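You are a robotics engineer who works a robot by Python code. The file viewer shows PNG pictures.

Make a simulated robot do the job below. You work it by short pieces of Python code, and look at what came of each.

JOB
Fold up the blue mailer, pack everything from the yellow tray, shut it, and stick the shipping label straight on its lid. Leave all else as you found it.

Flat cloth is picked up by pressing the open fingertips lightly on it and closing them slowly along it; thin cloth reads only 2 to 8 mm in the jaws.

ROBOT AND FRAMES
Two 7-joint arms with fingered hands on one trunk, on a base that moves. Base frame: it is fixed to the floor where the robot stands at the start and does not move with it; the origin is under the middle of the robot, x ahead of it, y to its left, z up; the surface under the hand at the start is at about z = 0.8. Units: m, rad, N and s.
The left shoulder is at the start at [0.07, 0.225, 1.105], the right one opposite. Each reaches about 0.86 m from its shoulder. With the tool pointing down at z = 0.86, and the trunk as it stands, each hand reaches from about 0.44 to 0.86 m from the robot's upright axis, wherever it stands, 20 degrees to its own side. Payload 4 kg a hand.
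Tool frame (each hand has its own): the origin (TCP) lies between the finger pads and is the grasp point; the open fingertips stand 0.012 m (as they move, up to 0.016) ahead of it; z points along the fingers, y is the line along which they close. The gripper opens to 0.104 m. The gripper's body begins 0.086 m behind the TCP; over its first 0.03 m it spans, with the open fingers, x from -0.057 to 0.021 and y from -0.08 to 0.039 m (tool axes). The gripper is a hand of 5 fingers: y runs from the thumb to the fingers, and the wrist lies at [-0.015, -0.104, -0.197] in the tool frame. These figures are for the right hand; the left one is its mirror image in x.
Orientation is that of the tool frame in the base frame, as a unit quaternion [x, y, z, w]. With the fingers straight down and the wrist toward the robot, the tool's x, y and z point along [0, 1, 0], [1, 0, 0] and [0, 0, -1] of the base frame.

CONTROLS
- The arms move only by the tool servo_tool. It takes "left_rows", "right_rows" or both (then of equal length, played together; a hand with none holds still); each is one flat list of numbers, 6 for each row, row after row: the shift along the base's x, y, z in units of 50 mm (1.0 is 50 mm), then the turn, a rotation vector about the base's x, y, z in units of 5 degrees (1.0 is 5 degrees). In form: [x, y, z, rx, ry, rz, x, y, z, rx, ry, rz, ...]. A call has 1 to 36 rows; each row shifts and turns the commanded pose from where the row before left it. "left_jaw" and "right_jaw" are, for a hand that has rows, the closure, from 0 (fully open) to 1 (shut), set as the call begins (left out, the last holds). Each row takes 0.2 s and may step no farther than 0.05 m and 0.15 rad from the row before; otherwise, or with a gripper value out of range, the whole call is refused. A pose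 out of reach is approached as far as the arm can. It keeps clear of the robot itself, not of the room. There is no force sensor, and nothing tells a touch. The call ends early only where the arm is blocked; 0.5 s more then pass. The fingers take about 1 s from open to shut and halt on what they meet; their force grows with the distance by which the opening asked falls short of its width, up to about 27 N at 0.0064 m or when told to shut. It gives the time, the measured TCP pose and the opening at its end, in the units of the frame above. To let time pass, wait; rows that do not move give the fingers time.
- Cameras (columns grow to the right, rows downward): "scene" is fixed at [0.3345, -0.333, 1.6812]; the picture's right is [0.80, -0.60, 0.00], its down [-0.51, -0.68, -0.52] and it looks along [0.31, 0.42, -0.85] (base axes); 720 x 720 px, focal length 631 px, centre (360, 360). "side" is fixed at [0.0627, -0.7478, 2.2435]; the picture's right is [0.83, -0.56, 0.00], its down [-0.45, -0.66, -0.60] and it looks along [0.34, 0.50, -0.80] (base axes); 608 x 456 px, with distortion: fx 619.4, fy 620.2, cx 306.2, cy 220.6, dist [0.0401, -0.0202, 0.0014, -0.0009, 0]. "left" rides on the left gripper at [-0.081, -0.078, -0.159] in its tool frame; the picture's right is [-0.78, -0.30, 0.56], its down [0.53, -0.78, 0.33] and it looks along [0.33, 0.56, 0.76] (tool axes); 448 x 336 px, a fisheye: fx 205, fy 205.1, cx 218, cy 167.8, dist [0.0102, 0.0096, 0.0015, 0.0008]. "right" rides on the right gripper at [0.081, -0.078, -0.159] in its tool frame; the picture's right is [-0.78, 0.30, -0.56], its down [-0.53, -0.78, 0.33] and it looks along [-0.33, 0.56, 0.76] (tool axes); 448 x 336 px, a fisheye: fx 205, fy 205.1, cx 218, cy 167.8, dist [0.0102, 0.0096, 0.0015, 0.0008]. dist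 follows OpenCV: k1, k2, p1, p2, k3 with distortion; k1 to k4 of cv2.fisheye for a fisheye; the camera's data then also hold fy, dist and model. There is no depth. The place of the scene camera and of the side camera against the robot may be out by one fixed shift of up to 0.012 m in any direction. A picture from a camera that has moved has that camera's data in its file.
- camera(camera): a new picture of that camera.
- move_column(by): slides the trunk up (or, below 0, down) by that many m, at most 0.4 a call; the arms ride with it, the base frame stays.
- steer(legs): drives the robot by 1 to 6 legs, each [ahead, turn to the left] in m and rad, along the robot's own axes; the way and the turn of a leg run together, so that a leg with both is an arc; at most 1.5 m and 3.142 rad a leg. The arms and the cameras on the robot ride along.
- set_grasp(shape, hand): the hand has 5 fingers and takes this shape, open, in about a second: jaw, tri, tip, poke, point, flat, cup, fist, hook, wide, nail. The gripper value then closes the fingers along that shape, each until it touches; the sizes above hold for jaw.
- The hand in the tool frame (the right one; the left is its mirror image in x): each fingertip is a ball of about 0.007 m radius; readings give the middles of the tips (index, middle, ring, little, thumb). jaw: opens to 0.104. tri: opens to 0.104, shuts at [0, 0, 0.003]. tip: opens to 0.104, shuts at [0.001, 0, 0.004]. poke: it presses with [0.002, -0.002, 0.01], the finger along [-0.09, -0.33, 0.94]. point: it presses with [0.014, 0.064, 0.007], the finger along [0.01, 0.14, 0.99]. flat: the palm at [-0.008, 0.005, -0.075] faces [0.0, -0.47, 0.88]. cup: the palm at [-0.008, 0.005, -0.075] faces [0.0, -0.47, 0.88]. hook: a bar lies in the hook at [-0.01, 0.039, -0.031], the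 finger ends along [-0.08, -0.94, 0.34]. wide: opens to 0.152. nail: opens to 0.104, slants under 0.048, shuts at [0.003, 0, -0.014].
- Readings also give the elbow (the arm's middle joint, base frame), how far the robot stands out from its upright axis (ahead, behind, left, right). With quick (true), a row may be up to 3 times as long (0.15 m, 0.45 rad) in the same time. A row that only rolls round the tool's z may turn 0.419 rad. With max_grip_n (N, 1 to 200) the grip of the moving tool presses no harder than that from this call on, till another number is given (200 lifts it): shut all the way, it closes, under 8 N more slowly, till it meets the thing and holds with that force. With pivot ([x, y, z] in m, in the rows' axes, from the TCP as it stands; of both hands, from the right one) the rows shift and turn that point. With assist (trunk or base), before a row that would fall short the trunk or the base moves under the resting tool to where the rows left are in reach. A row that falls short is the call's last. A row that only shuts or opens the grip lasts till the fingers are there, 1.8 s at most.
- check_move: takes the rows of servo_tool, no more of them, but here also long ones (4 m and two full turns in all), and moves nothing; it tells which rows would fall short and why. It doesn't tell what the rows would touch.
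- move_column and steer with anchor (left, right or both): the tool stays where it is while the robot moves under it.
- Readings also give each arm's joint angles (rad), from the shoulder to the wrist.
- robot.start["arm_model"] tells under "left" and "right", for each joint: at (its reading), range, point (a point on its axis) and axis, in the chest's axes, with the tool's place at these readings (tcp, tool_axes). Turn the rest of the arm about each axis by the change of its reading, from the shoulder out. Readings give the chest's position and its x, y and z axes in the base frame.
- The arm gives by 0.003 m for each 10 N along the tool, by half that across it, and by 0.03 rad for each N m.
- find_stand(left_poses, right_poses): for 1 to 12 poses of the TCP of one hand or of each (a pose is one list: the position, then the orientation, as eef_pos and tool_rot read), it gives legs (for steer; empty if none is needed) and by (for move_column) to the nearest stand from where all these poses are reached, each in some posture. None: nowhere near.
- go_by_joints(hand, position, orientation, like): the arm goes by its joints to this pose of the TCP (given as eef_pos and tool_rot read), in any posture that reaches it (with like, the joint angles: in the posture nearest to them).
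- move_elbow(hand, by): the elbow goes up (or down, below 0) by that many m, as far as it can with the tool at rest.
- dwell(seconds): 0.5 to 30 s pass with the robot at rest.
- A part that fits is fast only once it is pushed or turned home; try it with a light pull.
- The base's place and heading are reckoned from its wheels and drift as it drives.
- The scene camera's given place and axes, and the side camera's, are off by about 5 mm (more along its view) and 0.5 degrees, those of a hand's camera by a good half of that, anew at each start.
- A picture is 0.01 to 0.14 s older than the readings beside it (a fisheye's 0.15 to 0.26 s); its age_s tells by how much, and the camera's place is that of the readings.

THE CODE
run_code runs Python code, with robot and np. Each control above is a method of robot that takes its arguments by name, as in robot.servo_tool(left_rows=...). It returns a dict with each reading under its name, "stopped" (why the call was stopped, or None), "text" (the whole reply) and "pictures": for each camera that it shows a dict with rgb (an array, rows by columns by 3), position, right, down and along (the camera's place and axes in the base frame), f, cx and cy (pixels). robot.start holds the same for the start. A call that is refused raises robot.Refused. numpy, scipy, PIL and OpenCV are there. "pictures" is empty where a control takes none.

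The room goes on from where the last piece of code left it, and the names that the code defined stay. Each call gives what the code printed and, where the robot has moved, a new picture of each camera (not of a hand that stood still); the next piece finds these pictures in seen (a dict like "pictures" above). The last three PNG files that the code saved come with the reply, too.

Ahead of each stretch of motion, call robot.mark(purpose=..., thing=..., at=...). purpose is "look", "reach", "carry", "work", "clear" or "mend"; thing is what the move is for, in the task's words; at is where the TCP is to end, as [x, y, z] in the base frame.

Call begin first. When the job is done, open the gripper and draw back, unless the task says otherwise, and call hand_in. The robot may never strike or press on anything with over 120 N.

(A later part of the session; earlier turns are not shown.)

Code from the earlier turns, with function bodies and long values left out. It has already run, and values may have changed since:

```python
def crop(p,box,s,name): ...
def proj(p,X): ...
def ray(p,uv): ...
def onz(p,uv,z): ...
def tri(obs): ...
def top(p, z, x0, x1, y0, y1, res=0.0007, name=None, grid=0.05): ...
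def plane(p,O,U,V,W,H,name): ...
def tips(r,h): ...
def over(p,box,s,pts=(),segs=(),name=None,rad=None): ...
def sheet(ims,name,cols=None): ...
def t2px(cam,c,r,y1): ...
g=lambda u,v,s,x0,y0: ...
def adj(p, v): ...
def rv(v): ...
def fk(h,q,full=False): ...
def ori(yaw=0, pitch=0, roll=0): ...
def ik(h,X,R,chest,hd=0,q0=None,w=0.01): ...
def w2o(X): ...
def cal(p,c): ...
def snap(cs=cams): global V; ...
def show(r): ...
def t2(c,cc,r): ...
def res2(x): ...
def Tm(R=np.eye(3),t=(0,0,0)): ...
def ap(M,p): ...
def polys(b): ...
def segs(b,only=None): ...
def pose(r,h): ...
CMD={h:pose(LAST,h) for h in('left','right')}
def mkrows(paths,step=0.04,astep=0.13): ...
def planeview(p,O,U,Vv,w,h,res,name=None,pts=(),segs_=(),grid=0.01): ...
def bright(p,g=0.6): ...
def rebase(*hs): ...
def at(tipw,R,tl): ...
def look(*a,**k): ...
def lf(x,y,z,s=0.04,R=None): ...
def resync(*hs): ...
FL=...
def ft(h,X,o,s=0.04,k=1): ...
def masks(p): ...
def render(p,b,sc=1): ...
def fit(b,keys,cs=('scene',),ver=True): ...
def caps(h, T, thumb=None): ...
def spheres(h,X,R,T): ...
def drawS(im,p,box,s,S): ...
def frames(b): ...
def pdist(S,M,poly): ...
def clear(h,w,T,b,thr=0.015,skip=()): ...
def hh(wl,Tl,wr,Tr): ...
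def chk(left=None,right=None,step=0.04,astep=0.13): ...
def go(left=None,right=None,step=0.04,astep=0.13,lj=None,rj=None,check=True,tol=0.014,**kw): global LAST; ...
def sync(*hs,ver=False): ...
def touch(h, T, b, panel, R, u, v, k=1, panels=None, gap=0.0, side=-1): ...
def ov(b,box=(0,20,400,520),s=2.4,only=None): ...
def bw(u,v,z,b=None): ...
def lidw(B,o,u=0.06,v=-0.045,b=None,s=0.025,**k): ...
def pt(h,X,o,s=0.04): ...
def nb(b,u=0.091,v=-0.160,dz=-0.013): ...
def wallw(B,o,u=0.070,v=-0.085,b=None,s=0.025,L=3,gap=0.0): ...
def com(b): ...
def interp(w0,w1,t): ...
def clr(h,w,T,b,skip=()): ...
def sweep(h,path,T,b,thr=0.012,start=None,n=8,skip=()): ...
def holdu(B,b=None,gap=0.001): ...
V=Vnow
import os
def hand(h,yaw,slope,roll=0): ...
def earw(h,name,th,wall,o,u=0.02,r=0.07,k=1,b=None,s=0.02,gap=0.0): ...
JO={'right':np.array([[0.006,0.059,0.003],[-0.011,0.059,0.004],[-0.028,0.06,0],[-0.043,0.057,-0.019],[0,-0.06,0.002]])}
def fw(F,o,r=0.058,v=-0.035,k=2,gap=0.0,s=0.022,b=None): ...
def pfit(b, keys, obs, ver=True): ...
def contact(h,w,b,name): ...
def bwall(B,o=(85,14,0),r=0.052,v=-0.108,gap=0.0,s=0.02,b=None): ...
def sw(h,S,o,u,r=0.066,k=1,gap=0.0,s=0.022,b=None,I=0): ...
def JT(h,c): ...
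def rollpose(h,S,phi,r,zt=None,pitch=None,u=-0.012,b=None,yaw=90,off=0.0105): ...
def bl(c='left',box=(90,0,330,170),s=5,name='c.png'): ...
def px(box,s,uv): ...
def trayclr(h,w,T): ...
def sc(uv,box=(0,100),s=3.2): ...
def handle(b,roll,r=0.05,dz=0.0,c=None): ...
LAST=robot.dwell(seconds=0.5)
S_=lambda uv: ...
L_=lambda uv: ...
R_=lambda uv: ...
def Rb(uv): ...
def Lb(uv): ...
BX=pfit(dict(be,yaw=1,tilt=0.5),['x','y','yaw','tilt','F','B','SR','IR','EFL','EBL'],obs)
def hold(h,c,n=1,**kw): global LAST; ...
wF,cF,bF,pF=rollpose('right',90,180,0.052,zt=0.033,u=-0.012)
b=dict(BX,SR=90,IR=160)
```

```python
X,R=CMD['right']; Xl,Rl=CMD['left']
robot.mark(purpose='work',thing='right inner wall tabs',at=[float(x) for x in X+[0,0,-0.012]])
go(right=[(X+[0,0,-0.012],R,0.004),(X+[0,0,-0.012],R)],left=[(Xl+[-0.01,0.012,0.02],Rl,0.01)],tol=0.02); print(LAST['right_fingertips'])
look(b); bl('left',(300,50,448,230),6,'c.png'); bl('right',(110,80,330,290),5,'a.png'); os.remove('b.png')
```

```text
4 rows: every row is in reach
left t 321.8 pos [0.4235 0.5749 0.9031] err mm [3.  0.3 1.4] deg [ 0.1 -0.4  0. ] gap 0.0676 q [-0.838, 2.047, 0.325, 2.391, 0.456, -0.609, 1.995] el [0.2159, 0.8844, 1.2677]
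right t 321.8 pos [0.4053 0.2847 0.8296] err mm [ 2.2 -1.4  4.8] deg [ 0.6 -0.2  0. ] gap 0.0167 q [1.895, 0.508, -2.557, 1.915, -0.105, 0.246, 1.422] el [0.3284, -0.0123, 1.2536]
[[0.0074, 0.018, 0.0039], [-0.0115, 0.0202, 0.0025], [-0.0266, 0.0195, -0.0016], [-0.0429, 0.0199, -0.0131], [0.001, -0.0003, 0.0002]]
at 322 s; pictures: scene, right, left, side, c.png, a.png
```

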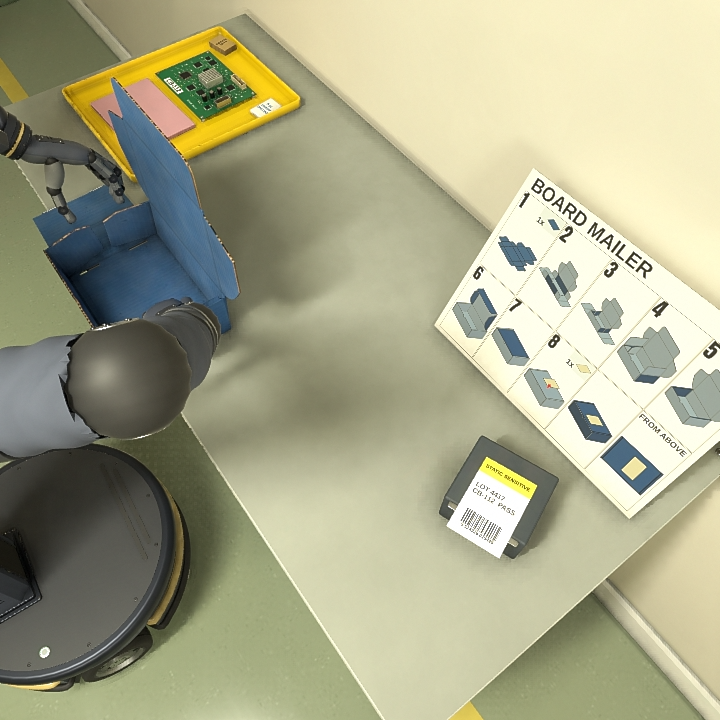

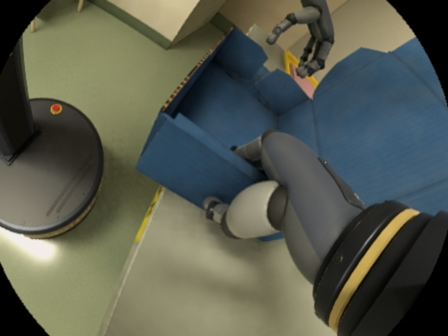

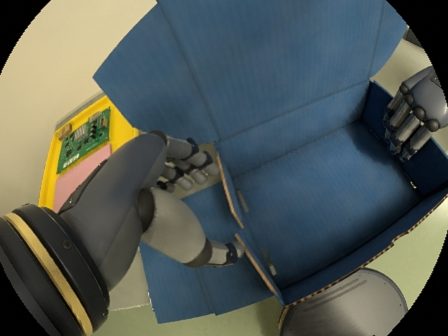

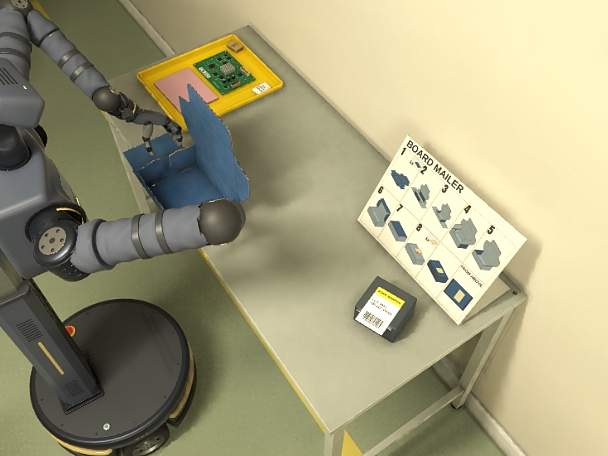

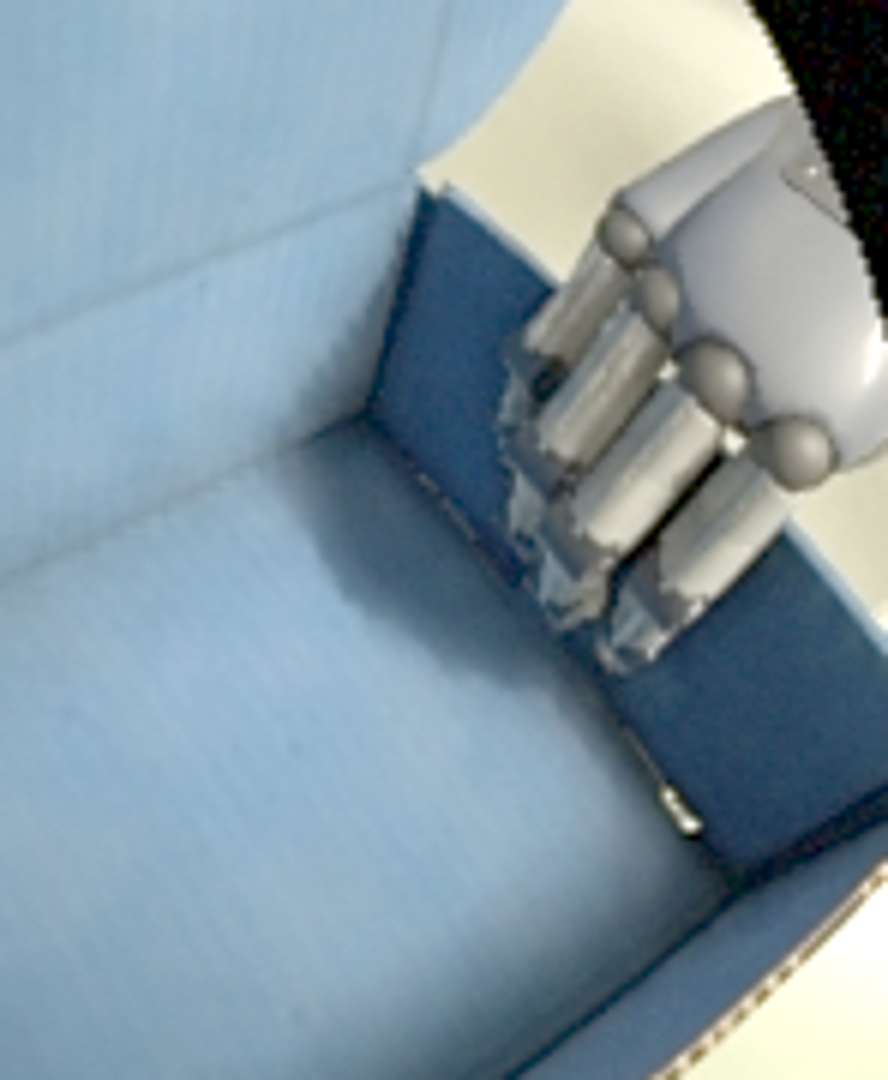

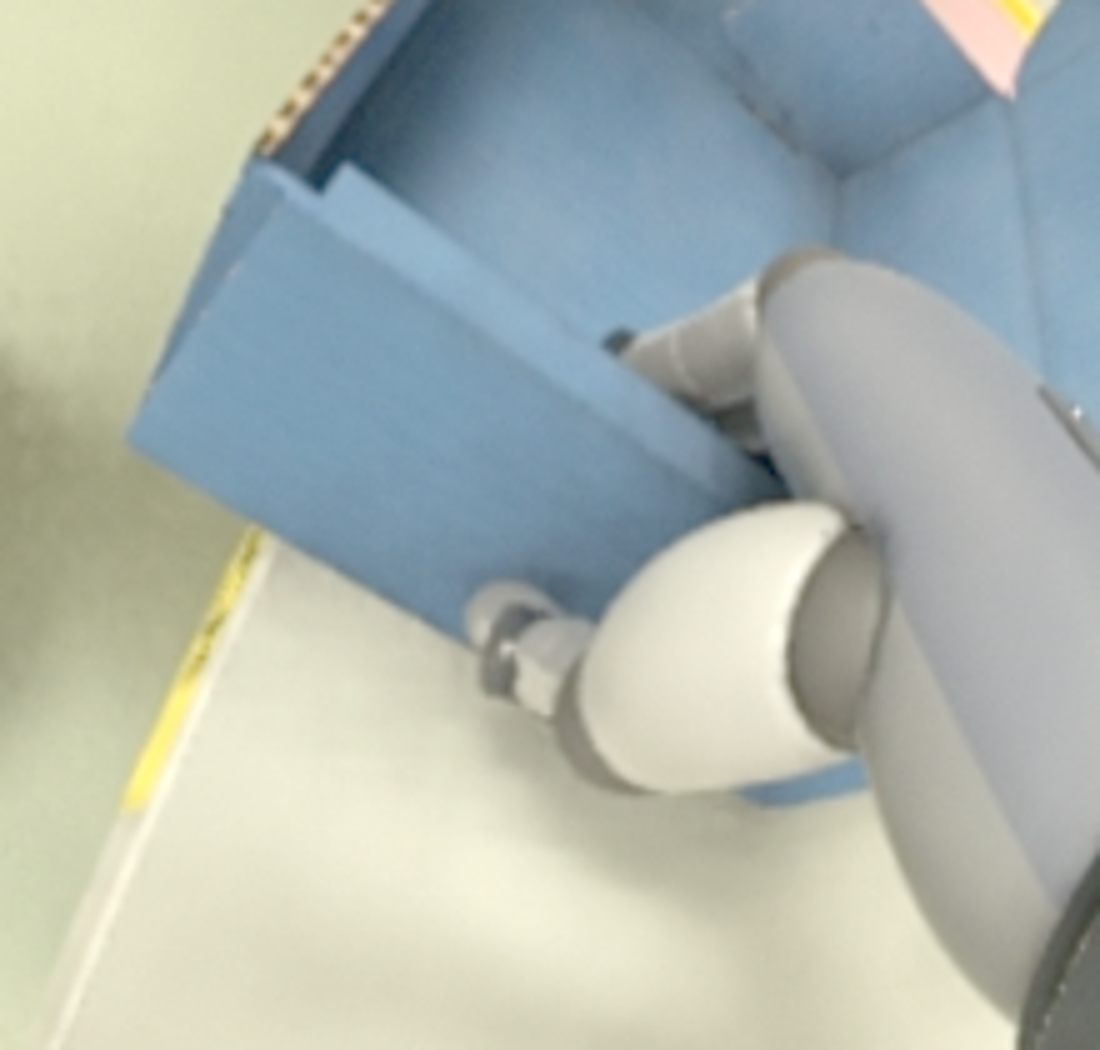

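```python
BX.update(SR=90,IR=180,EFR=90,EBR=90,y=BX['y']+0.008,F=83,B=85,EFL=80,EBL=82)
ov(BX,(0,100,300,400),3.2); bl('left',(120,60,448,336),3,'c.png')
```

```text
at 322 s; pictures: a.png, b.png, c.png
```

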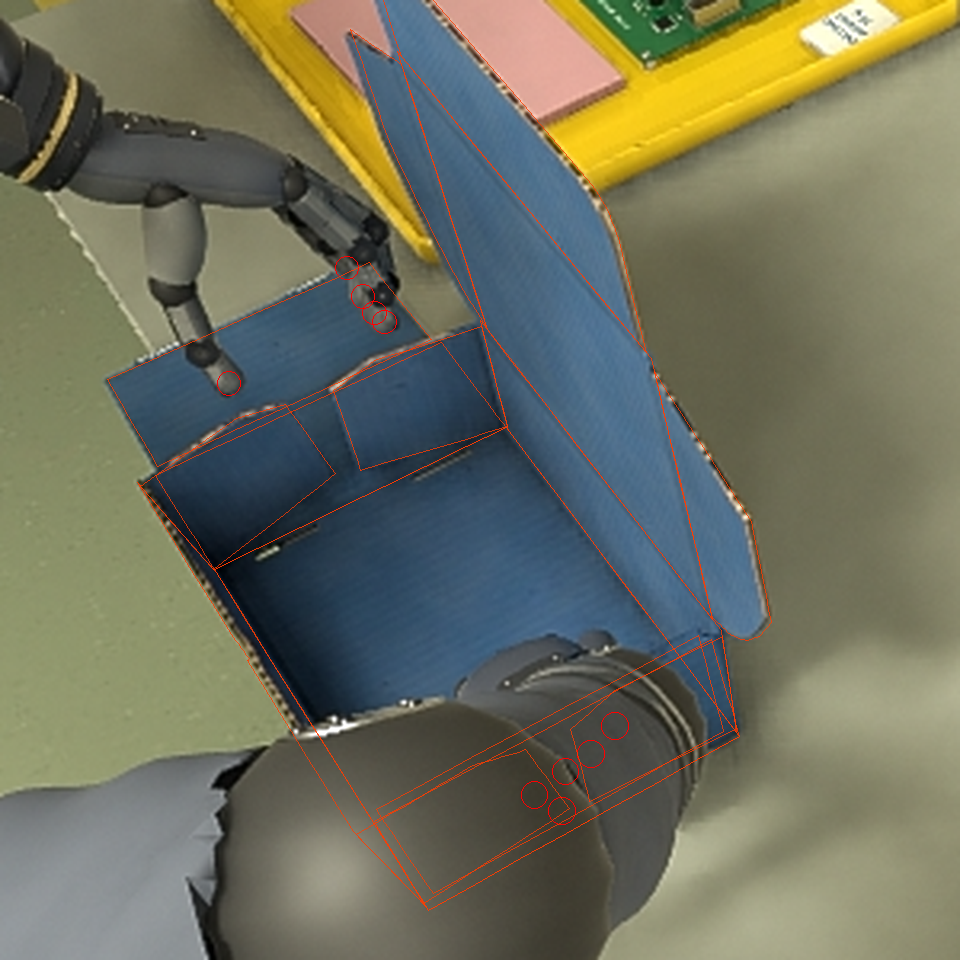

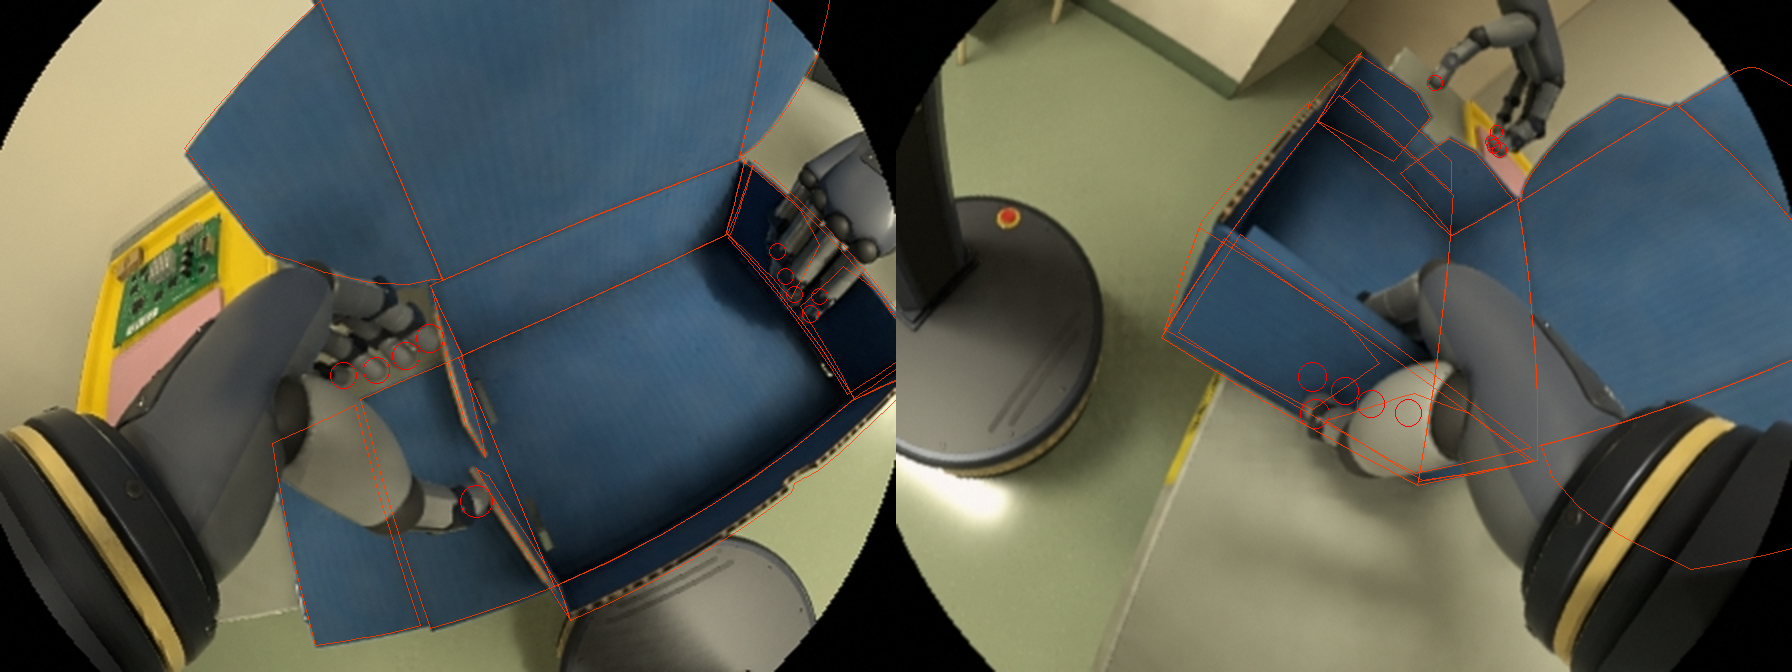

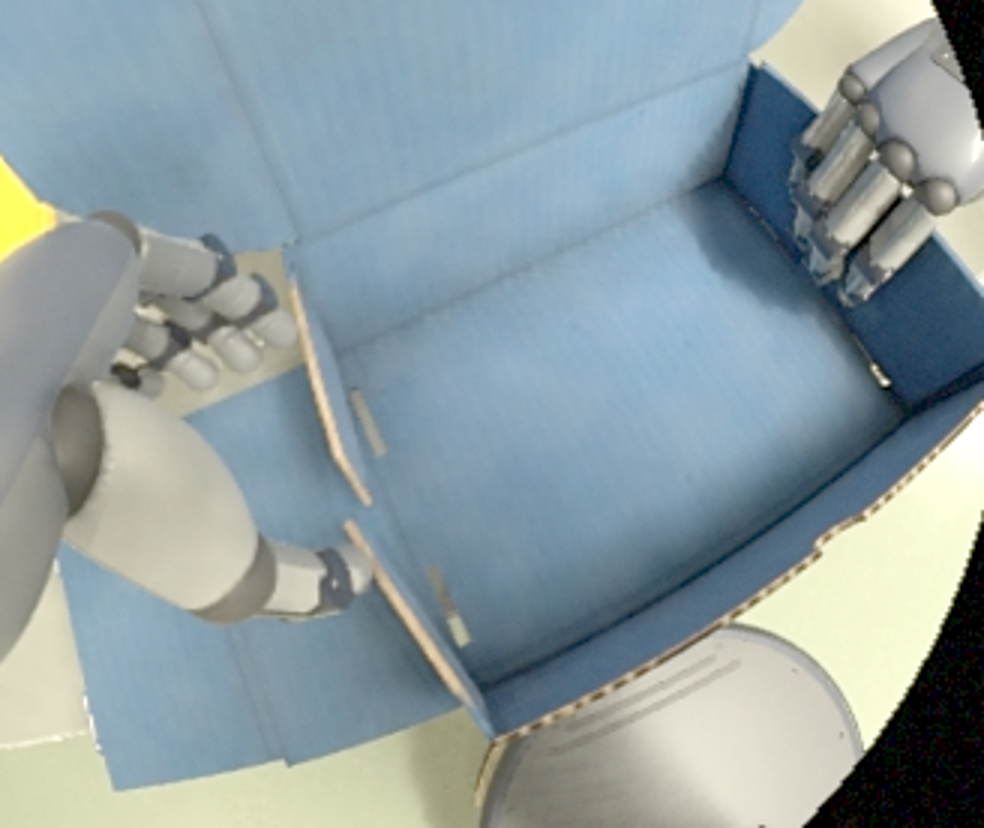

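```python
Fi=np.linalg.inv(frames(BX)['floor'])
for p in[(352,394),(362,389),(380,457),(387,450),(428,570),(438,565),(458,647),(470,640)]: print(np.round(ap(Fi,onz(V['left'],px((120,60),3,p),0.801)),4))
BX['F']=84
SLp=[(0,(47,-6,-3),-.079),(18,(54,-6,-9),-.079),(36,(74,-3,-15),-.077),(53,(83,2,-12),-.05),(72,(86,7,-5),-.026),(88,(88,10,0),-.01)]
PS=[];BS=[]
for S,o,u in SLp:
    w,b=sw('left',S,(-o[0],o[1],o[2]),u,r=0.064); PS.append(w); BS.append(b)
    c=clr('left',w,FL['left'],b); t=trayclr('left',w,FL['left'])
    print(S,np.round(w[0],3),contact('left',w,b,'SL'),'tray %.0f %s'%(t[0]*1e3,t[1]),{k:(round(v[0]*1e3),v[1]) for k,v in c.items() if v[0]<0.015}, np.round(w[0]+w[1]@FL['left'][1],3))
sweep('left',PS[1:],FL['left'],BS,start=PS[0])
```

```text
[0.0643 0.131  0.    ]
[0.0646 0.1255 0.    ]
[0.0285 0.1305 0.    ]
[0.0303 0.1262 0.    ]
[-0.0293  0.1304  0.    ]
[-0.029   0.1255  0.    ]
[-0.0661  0.1312  0.    ]
[-0.0653  0.1254  0.    ]
0 [0.285 0.668 0.709] ('f1', array([-0.091,  0.076, -0.008])) tray 171 f3 {'SL': (0, 'f1'), 'IL': (0, 'f2'), 'table': (8, 'f2')} [0.335 0.624 0.791]
18 [0.297 0.677 0.731] ('f1', array([-0.079,  0.064, -0.008])) tray 165 f3 {'SL': (-1, 'f1'), 'IL': (5, 'f2'), 'table': (12, 'f3')} [0.335 0.623 0.813]
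36 [0.326 0.687 0.754] ('f1', array([-0.077,  0.064, -0.008])) tray 149 f3 {'SL': (-1, 'f1'), 'IL': (8, 'f2')} [0.337 0.616 0.832]
53 [0.359 0.682 0.776] ('f1', array([-0.05 ,  0.064, -0.008])) tray 124 f3 {'SL': (-1, 'f1'), 'IL': (13, 'f2')} [0.364 0.605 0.847]
72 [0.378 0.67  0.795] ('f1', array([-0.026,  0.064, -0.008])) tray 102 palm {'EFL': (9, 'f1'), 'SL': (-1, 'f1')} [0.388 0.587 0.859]
88 [0.39  0.656 0.805] ('f1', array([-0.01 ,  0.064, -0.008])) tray 90 palm {'EFL': (-6, 'f1'), 'EBL': (1, 'f2'), 'SL': (-1, 'f1')} [0.404 0.57  0.865]
l 0 [0.297 0.677 0.731] SL:f1 -1o@1.0 | IL:f2 0o@0.1 | table:f3 7@0.5
l 1 [0.326 0.687 0.754] SL:f1 -2o@0.5 | IL:f2 5o@0.1
l 2 [0.359 0.682 0.776] SL:f1 -1o@0.6 | IL:f2 9o@0.1
l 3 [0.378 0.67  0.795] EFL:f1 9o@1.0 | SL:f1 -1o@0.6
l 4 [0.39  0.656 0.805] EFL:f1 -8o@0.9 | EBL:f2 1o@1.0 | SL:f1 -1o@0.6
at 322 s; pictures: none, as the robot has not moved
```

```python
Rs=PS[0][1]
D1=(np.array([0.35,0.63,0.90]),ori(-25,10,-12),0.045)
D2=(np.array([0.255,0.68,0.835]),hand('left',-45,6,-3),0.045)
D3=(PS[0][0]+np.array([-0.05,0.02,0.03]),Rs,0.045)
D4=(PS[0][0]+np.array([-0.03,0.012,-0.008]),Rs,0.03)
D5=(PS[0][0]+np.array([0,0,-0.008]),Rs,0.02)
sweep('left',[D1,D2],JT('left',0.34),BX,thr=0.03); sweep('left',[D2],JO['left'],BX,thr=0.03,start=D2)
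sweep('left',[D2,D3,D4,D5],FL['left'],BX,thr=0.03,start=D2)
chk(left=[D1,D2,D3,D4,D5]+PS)
```

```text
l 0 [0.35 0.63 0.9 ] EFL:th 13o@0.1 | EBL:f0 11o@0.1
l 1 [0.255 0.68  0.835] 
l 0 [0.255 0.68  0.835] 
l 0 [0.255 0.68  0.835] 
l 1 [0.235 0.688 0.739] 
l 2 [0.255 0.68  0.701] SL:f2 13o@0.8 | IL:f2 11o@0.8
l 3 [0.285 0.668 0.701] SL:f1 8o@1.0 | IL:f2 8o@1.0 | table:f2 8@1.0
27 rows: every row is in reach
at 322 s; pictures: scene, side
```

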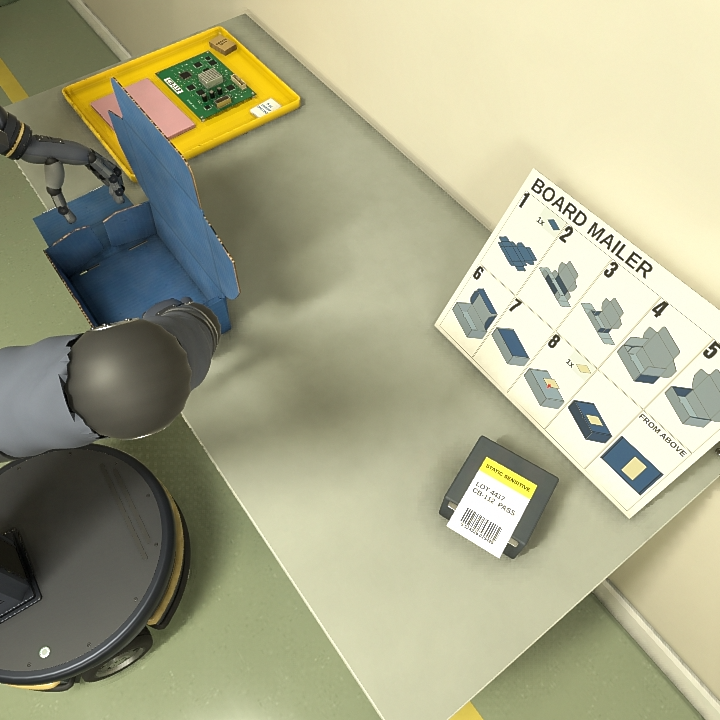

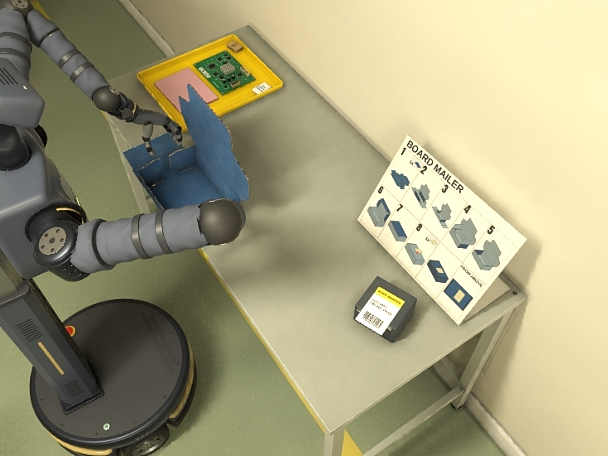

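```python
robot.mark(purpose='reach',thing='left side wall of the mailer',at=[float(x) for x in D5[0]])
go(left=[D1,D2],lj=0.0)
LAST=robot.set_grasp(shape='flat',hand='left')
go(left=[D3,D4,D5]); show(LAST)
look(BX); ov(BX,(0,100,300,400),3.2); os.remove('c.png')
```

```text
9 rows: every row is in reach
left t 325.0 pos [0.2568 0.6823 0.8344] err mm [ 1.8  2.3 -0.6] deg [-0.1 -0.4 -0.3] gap 0.0986 q [0.597, 1.857, -1.88, 2.234, -2.229, -0.661, 2.943] el [0.0419, 0.9256, 1.2333]
7 rows: every row is in reach
left t 328.2 pos [0.288  0.6676 0.7024] err mm [3.5 0.  1. ] deg [-0.1 -0.1  0.2] gap 0.0 q [0.515, 1.302, -1.99, 1.669, -2.115, -1.087, 2.866] el [0.1317, 0.9109, 1.0783]
t 328.2 stopped None
left [0.288, 0.6676, 0.7024] [0.872, 0.34, 0.153, 0.317] gap 0.0 q [0.515, 1.302, -1.99, 1.669, -2.115, -1.087, 2.866] el [0.1317, 0.9109, 1.0783]
right [0.4048, 0.2852, 0.8293] [-0.002, 0.999, 0.033, 0.002] gap 0.0168 q [1.895, 0.508, -2.557, 1.916, -0.106, 0.246, 1.422] el [0.3255, -0.0147, 1.251]
at 328 s; pictures: scene, left, side, a.png, b.png
```

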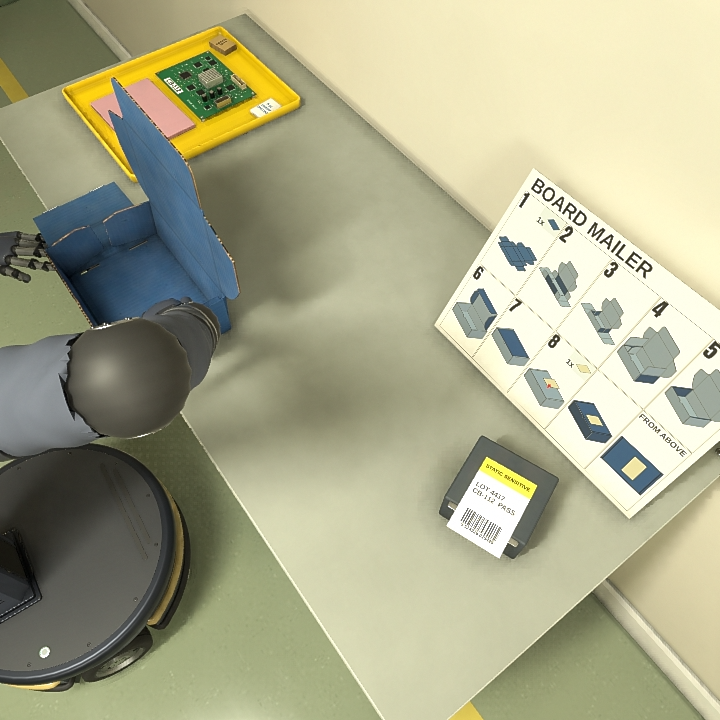

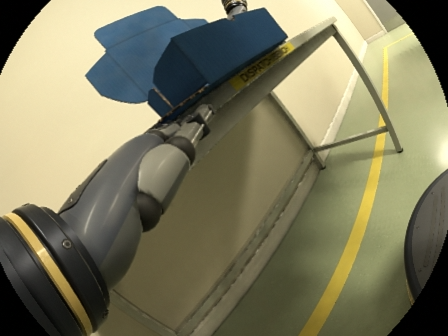

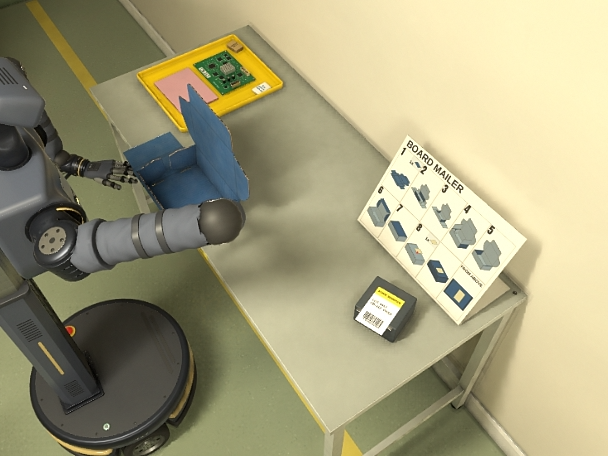

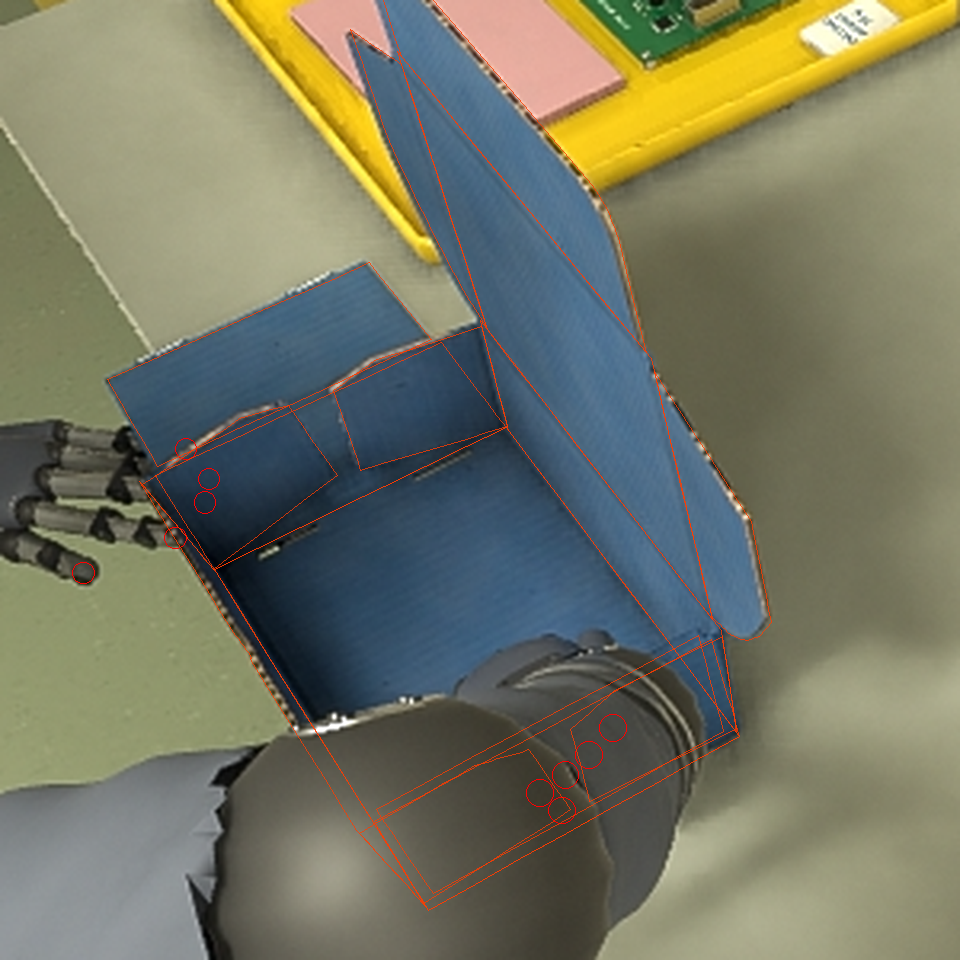

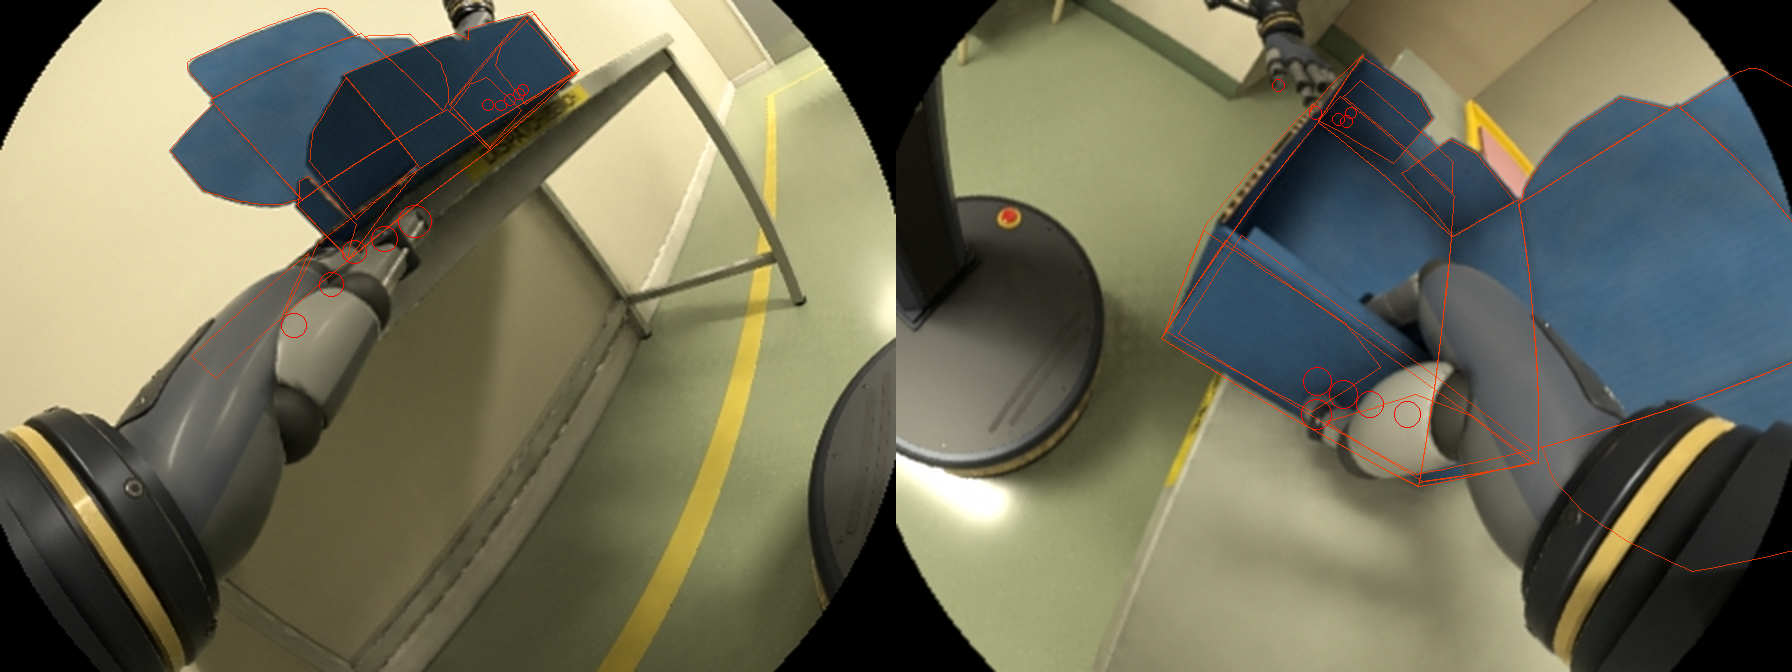

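```python
LQ=[rollpose('left',S,I,r,pitch=p,u=-0.012) for S,I,r,p in((70,5,.035,30),(87,20,.055,36),(89,46,.062,42),(89,80,.066,43),(89,105,.067,25),(89,132,.067,4))]
for w,c,b,p in LQ:
    cl=clr('left',w,JO['left'],dict(b,EFL=89,EBL=89)); print(np.round(w[0],4),{k:(round(v[0]*1e3),v[1]) for k,v in cl.items() if v[0]<0.02},np.round(trayclr('left',w,JO['left'])[0],3))
ok=chk(left=PS+[q[0][:2] for q in LQ])
if ok:
    robot.mark(purpose='work',thing='left side wall of the mailer',at=[float(x) for x in PS[-1][0]])
    go(left=PS)
    b=dict(BX,SL=88,EFL=88,EBL=88)
    look(b); ov(b,(0,100,300,400),3.2); os.remove('c.png')
```

```text
[0.402  0.6628 0.891 ] {'IL': (2, 'f1')} 0.114
[0.4021 0.6077 0.9154] {'IL': (2, 'f1')} 0.126
[0.4023 0.5693 0.9056] {'IL': (2, 'f1')} 0.136
[0.4023 0.5408 0.8756] {'EFL': (15, 'th'), 'SL': (13, 'th'), 'IL': (2, 'f1')} 0.112
[0.4023 0.5444 0.8618] {'IL': (2, 'f1')} 0.135
[0.4023 0.5578 0.8518] {'IL': (2, 'f1')} 0.133
25 rows: left hand would fall short: row 6, 7, 8, 9, 10, 11, 12, 13, 14 (row 6: joint 3, 7 at its end (1 is at the shoulder); short by 0.012 m and 0.105 rad; another posture of the arm reaches the last pose; with assist the robot looks for a place from which the rows are in reach)
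at 328 s; pictures: scene, side
```

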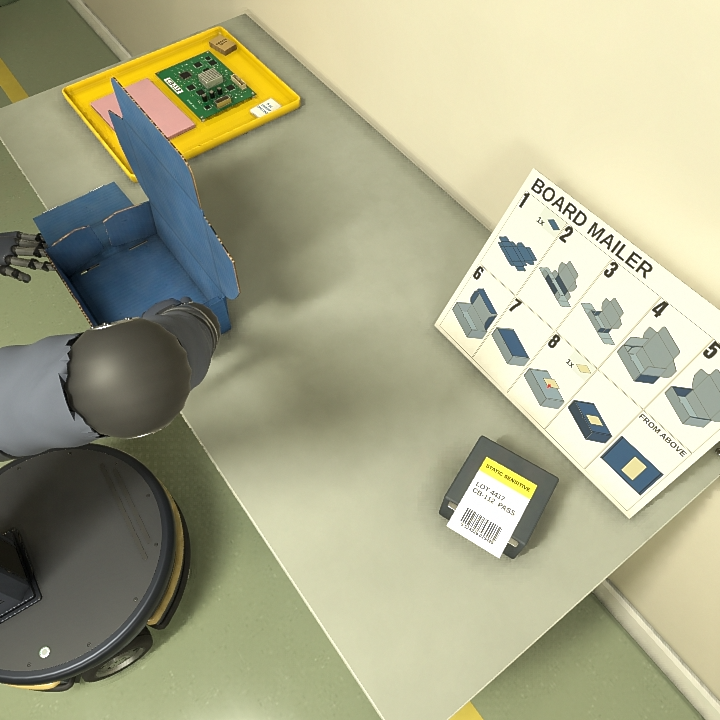

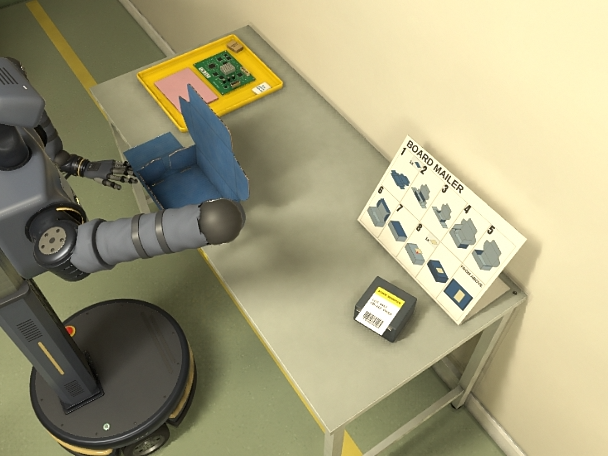

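```python
def slplan(P):
    PS=[];BS=[]
    for S,o,u in P:
        w,b=sw('left',S,(-o[0],o[1],o[2]),u,r=0.064); PS.append(w); BS.append(b)
    return PS,BS
VAR={'A':[(0,(47,-6,-3),-.079),(18,(50,-6,-9),-.079),(36,(54,0,-12),-.077),(53,(58,8,-10),-.055),(72,(62,14,-5),-.035),(88,(66,18,0),-.02)],
'B':[(0,(47,-6,-3),-.079),(18,(48,-6,-3),-.079),(36,(50,0,-3),-.077),(53,(52,8,0),-.055),(72,(55,14,0),-.035),(88,(58,20,0),-.02)],
'C':[(0,(47,-6,-3),-.079),(18,(50,-6,-9),-.079),(36,(54,0,-20),-.077),(53,(60,8,-25),-.055),(72,(66,14,-25),-.035),(88,(72,18,-20),-.02)],
'D':[(0,(47,-6,-3),-.079),(18,(50,-6,0),-.079),(36,(56,0,5),-.077),(53,(62,10,10),-.055),(72,(70,18,10),-.035),(88,(78,22,10),-.02)]}
for k,P in VAR.items():
    PS,BS=slplan(P); print(k); chk(left=PS+[q[0][:2] for q in LQ])
```

```text
A
26 rows: left hand would fall short: row 12, 13, 14, 15, 19, 20 (row 12: joint 2, 7 at its end (1 is at the shoulder); short by 0.02 m and 0.105 rad; another posture of the arm reaches the last pose; with assist the robot looks for a place from which the rows are in reach)
B
27 rows: left hand would fall short: row 13, 14, 15, 16, 21 (row 13: joint 2, 7 at its end (1 is at the shoulder); short by 0.021 m and 0.122 rad; another posture of the arm reaches the last pose; with assist the robot looks for a place from which the rows are in reach)
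C
26 rows: left hand would fall short: row 13, 14, 15, 20 (row 13: joint 2, 7 at its end (1 is at the shoulder); short by 0.007 m and 0.035 rad; another posture of the arm reaches the last pose; with assist the robot looks for a place from which the rows are in reach)
D
26 rows: left hand would fall short: row 4, 5, 6, 7, 8, 9, 10, 11, 12, 13, 14, 15 (row 4: joint 3, 7 at its end (1 is at the shoulder); short by 0.003 m and 0.017 rad; another posture of the arm reaches the last pose; with assist the robot looks for a place from which the rows are in reach)
at 328 s; pictures: scene, side
```

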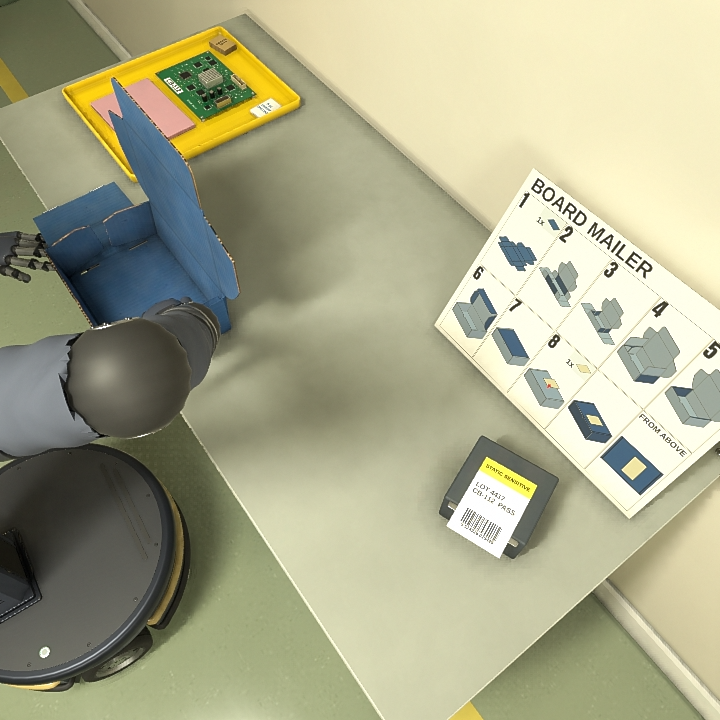

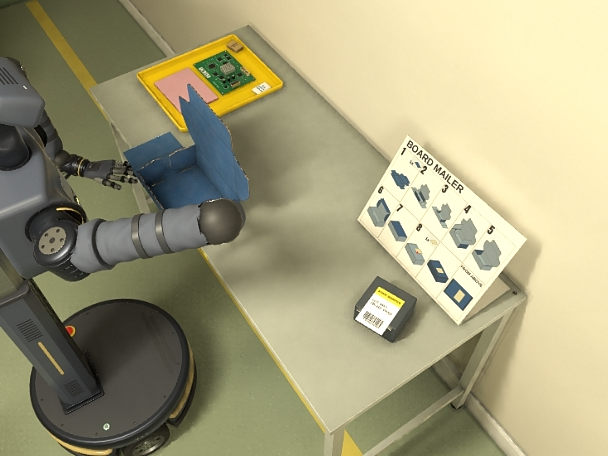

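```python
P=[(0,(47,-6,-3),-.079),(18,(50,-6,-9),-.079),(36,(54,-1,-15),-.077),(53,(58,5,-16),-.058),(72,(63,12,-14),-.036),(89,(68,16,-10),-.018)]
PS,BS=slplan(P)
for w,b in zip(PS,BS): print(contact('left',w,b,'SL'),np.round(w[0]+w[1]@FL['left'][1],3))
sweep('left',PS[1:],FL['left'],BS,start=PS[0])
if chk(left=PS):
    robot.mark(purpose='work',thing='left side wall of the mailer',at=[float(x) for x in PS[-1][0]])
    go(left=PS)
    b=dict(BX,SL=88,EFL=88,EBL=88)
    look(b); ov(b,(0,100,300,400),3.2); os.remove('c.png')
```

```text
('f1', array([-0.091,  0.076, -0.008])) [0.335 0.624 0.791]
('f1', array([-0.079,  0.064, -0.008])) [0.335 0.623 0.813]
('f1', array([-0.077,  0.064, -0.008])) [0.337 0.616 0.832]
('f1', array([-0.058,  0.064, -0.008])) [0.356 0.605 0.847]
('f1', array([-0.036,  0.064, -0.008])) [0.378 0.587 0.859]
('f1', array([-0.018,  0.064, -0.008])) [0.396 0.569 0.865]
l 0 [0.293 0.674 0.731] SL:f1 -1o@1.0 | IL:f2 0o@0.1 | table:f2 8@0.4
l 1 [0.301 0.681 0.757] SL:f1 -1o@0.5 | IL:f2 5o@0.1
l 2 [0.322 0.678 0.78 ] SL:f1 -1o@0.6 | IL:f2 9o@0.1
l 3 [0.344 0.669 0.802] EFL:f1 11o@1.0 | SL:f1 -1o@0.6
l 4 [0.363 0.655 0.814] EFL:f1 -7o@0.9 | EBL:f2 10o@1.0 | SL:f1 -1o@0.6
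11 rows: every row is in reach
11 rows: every row is in reach
left t 332.7 pos [0.3665 0.6549 0.8156] err mm [ 3.  -0.5  1.7] deg [-0.3 -0.4  0. ] gap 0.0 q [-0.918, 2.121, -0.237, 2.037, -2.1, -0.648, 3.004] el [0.2305, 0.8747, 1.2596]
at 333 s; pictures: scene, left, side, a.png, b.png
```

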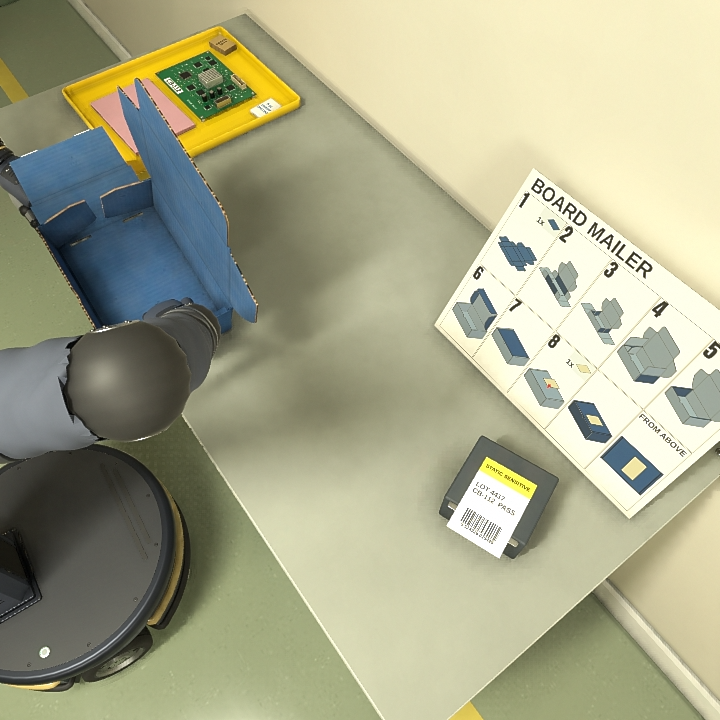

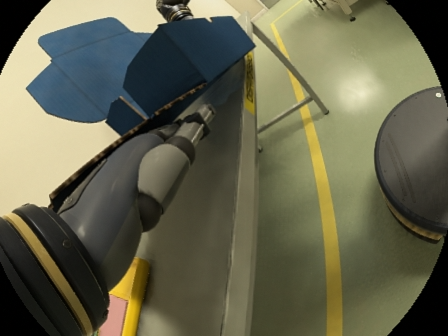

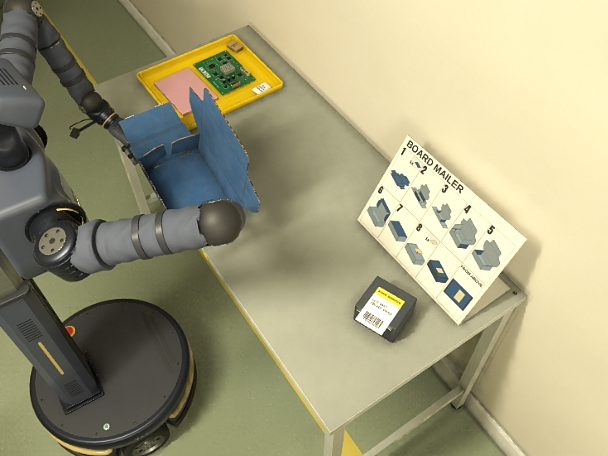

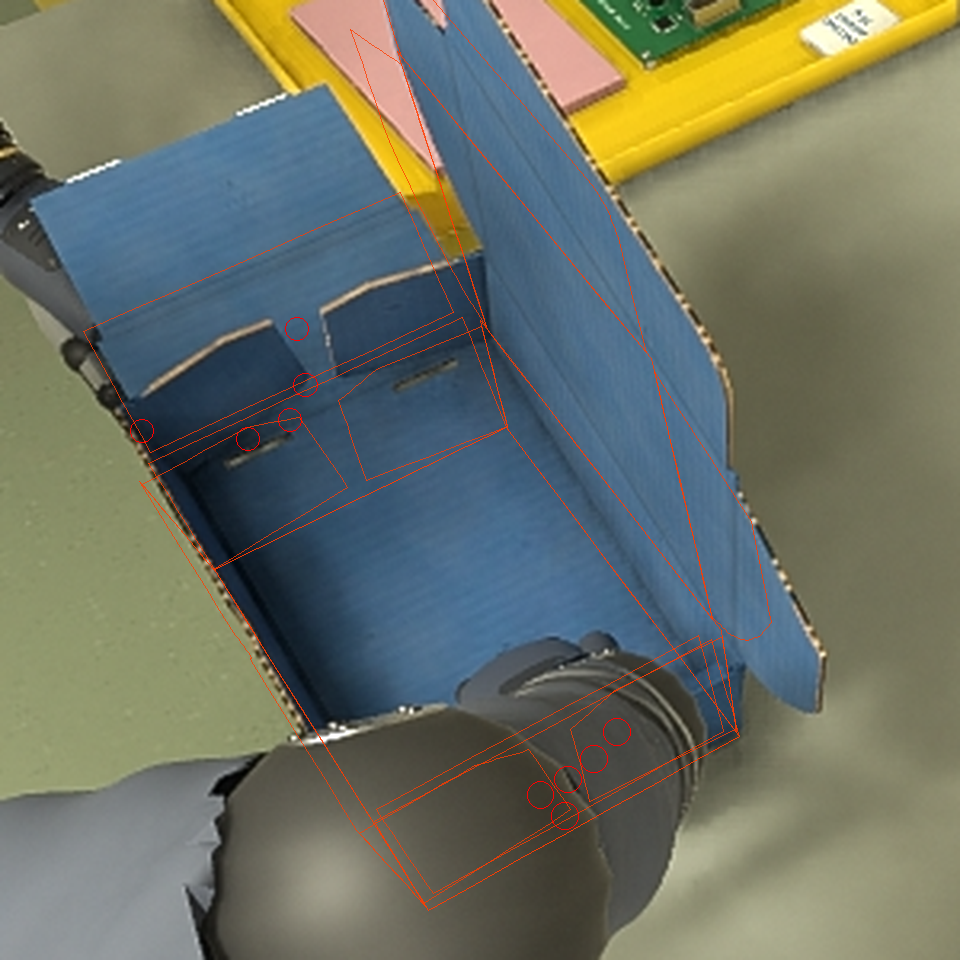

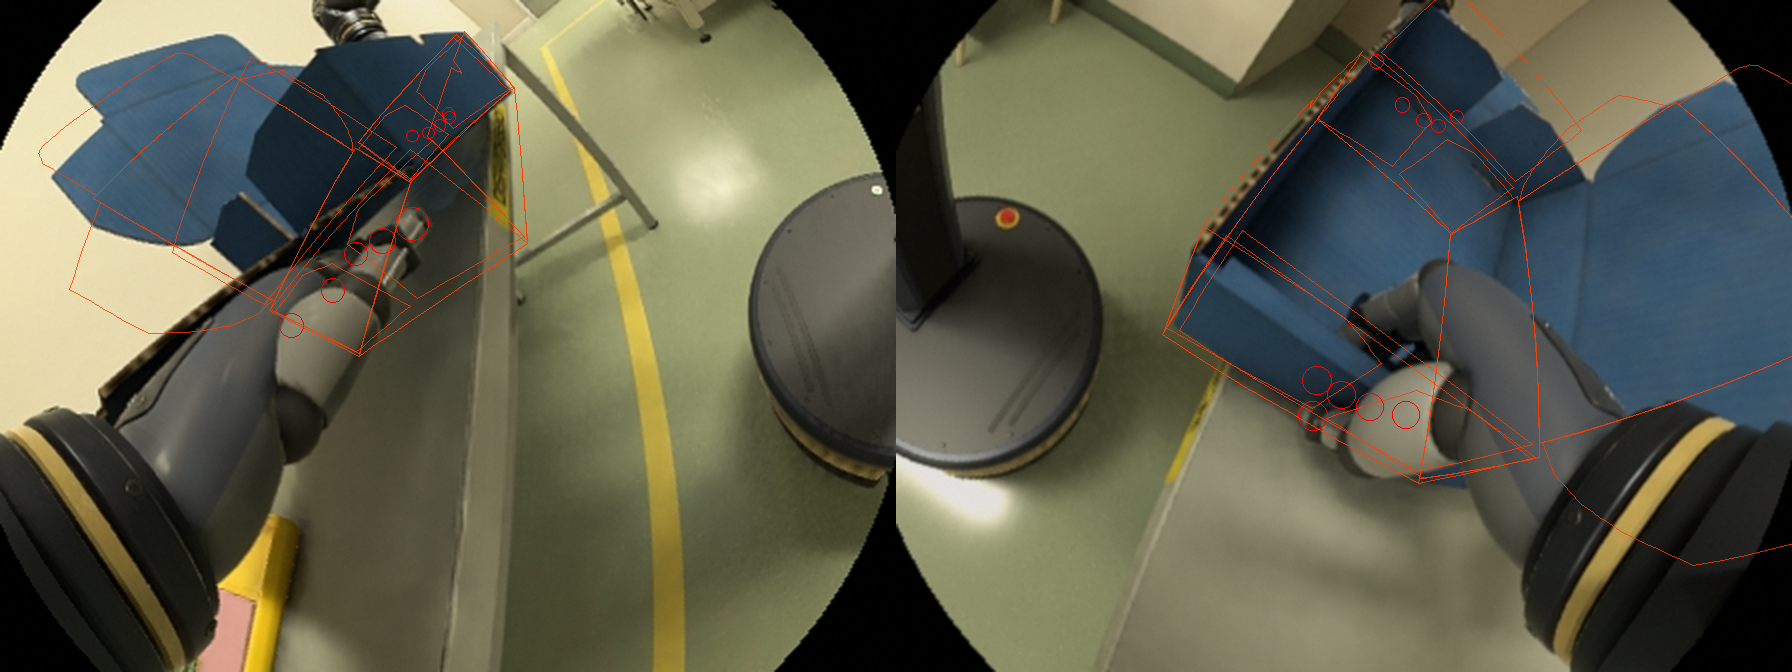

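```python
robot.mark(purpose='mend',thing='mailer, tipped up',at=[float(x) for x in D5[0]])
go(left=[w[:2]+(0.03,) for w in PS[-2::-1]]+[D5])
X,R=CMD['right']
robot.mark(purpose='clear',thing='right side wall of the mailer',at=[float(x) for x in X+[0,0.005,0.012]])
go(right=[(X+[0,0.005,0.008],R,0.004)],rj=0.55); print(LAST['right_fingertips'])
look(BX); ov(BX,(0,100,300,400),3.2); bl('right',(110,80,330,290),5,'c.png')
```

```text
9 rows: every row is in reach
left t 335.0 pos [0.2889 0.6674 0.7023] err mm [ 4.4 -0.2  0.9] deg [-0.3 -0.1 -0.2] gap 0.0 q [-0.222, 1.295, -1.084, 1.665, -2.384, -0.927, 3.025] el [0.0732, 0.9117, 1.0718]
3 rows: every row is in reach
right t 336.1 pos [0.4023 0.2917 0.8311] err mm [-0.8  0.6 -1.7] deg [ 0.2 -0.1 -0.2] gap 0.0549 q [1.906, 0.49, -2.559, 1.927, -0.096, 0.23, 1.435] el [0.3272, -0.0086, 1.2562]
[[0.0063, 0.0423, 0.0039], [-0.0105, 0.0392, 0.0044], [-0.0264, 0.0344, 0.0007], [-0.0429, 0.0325, -0.012], [-0.0003, -0.0326, 0.002]]
at 337 s; pictures: scene, right, left, side, a.png, b.png, c.png
```

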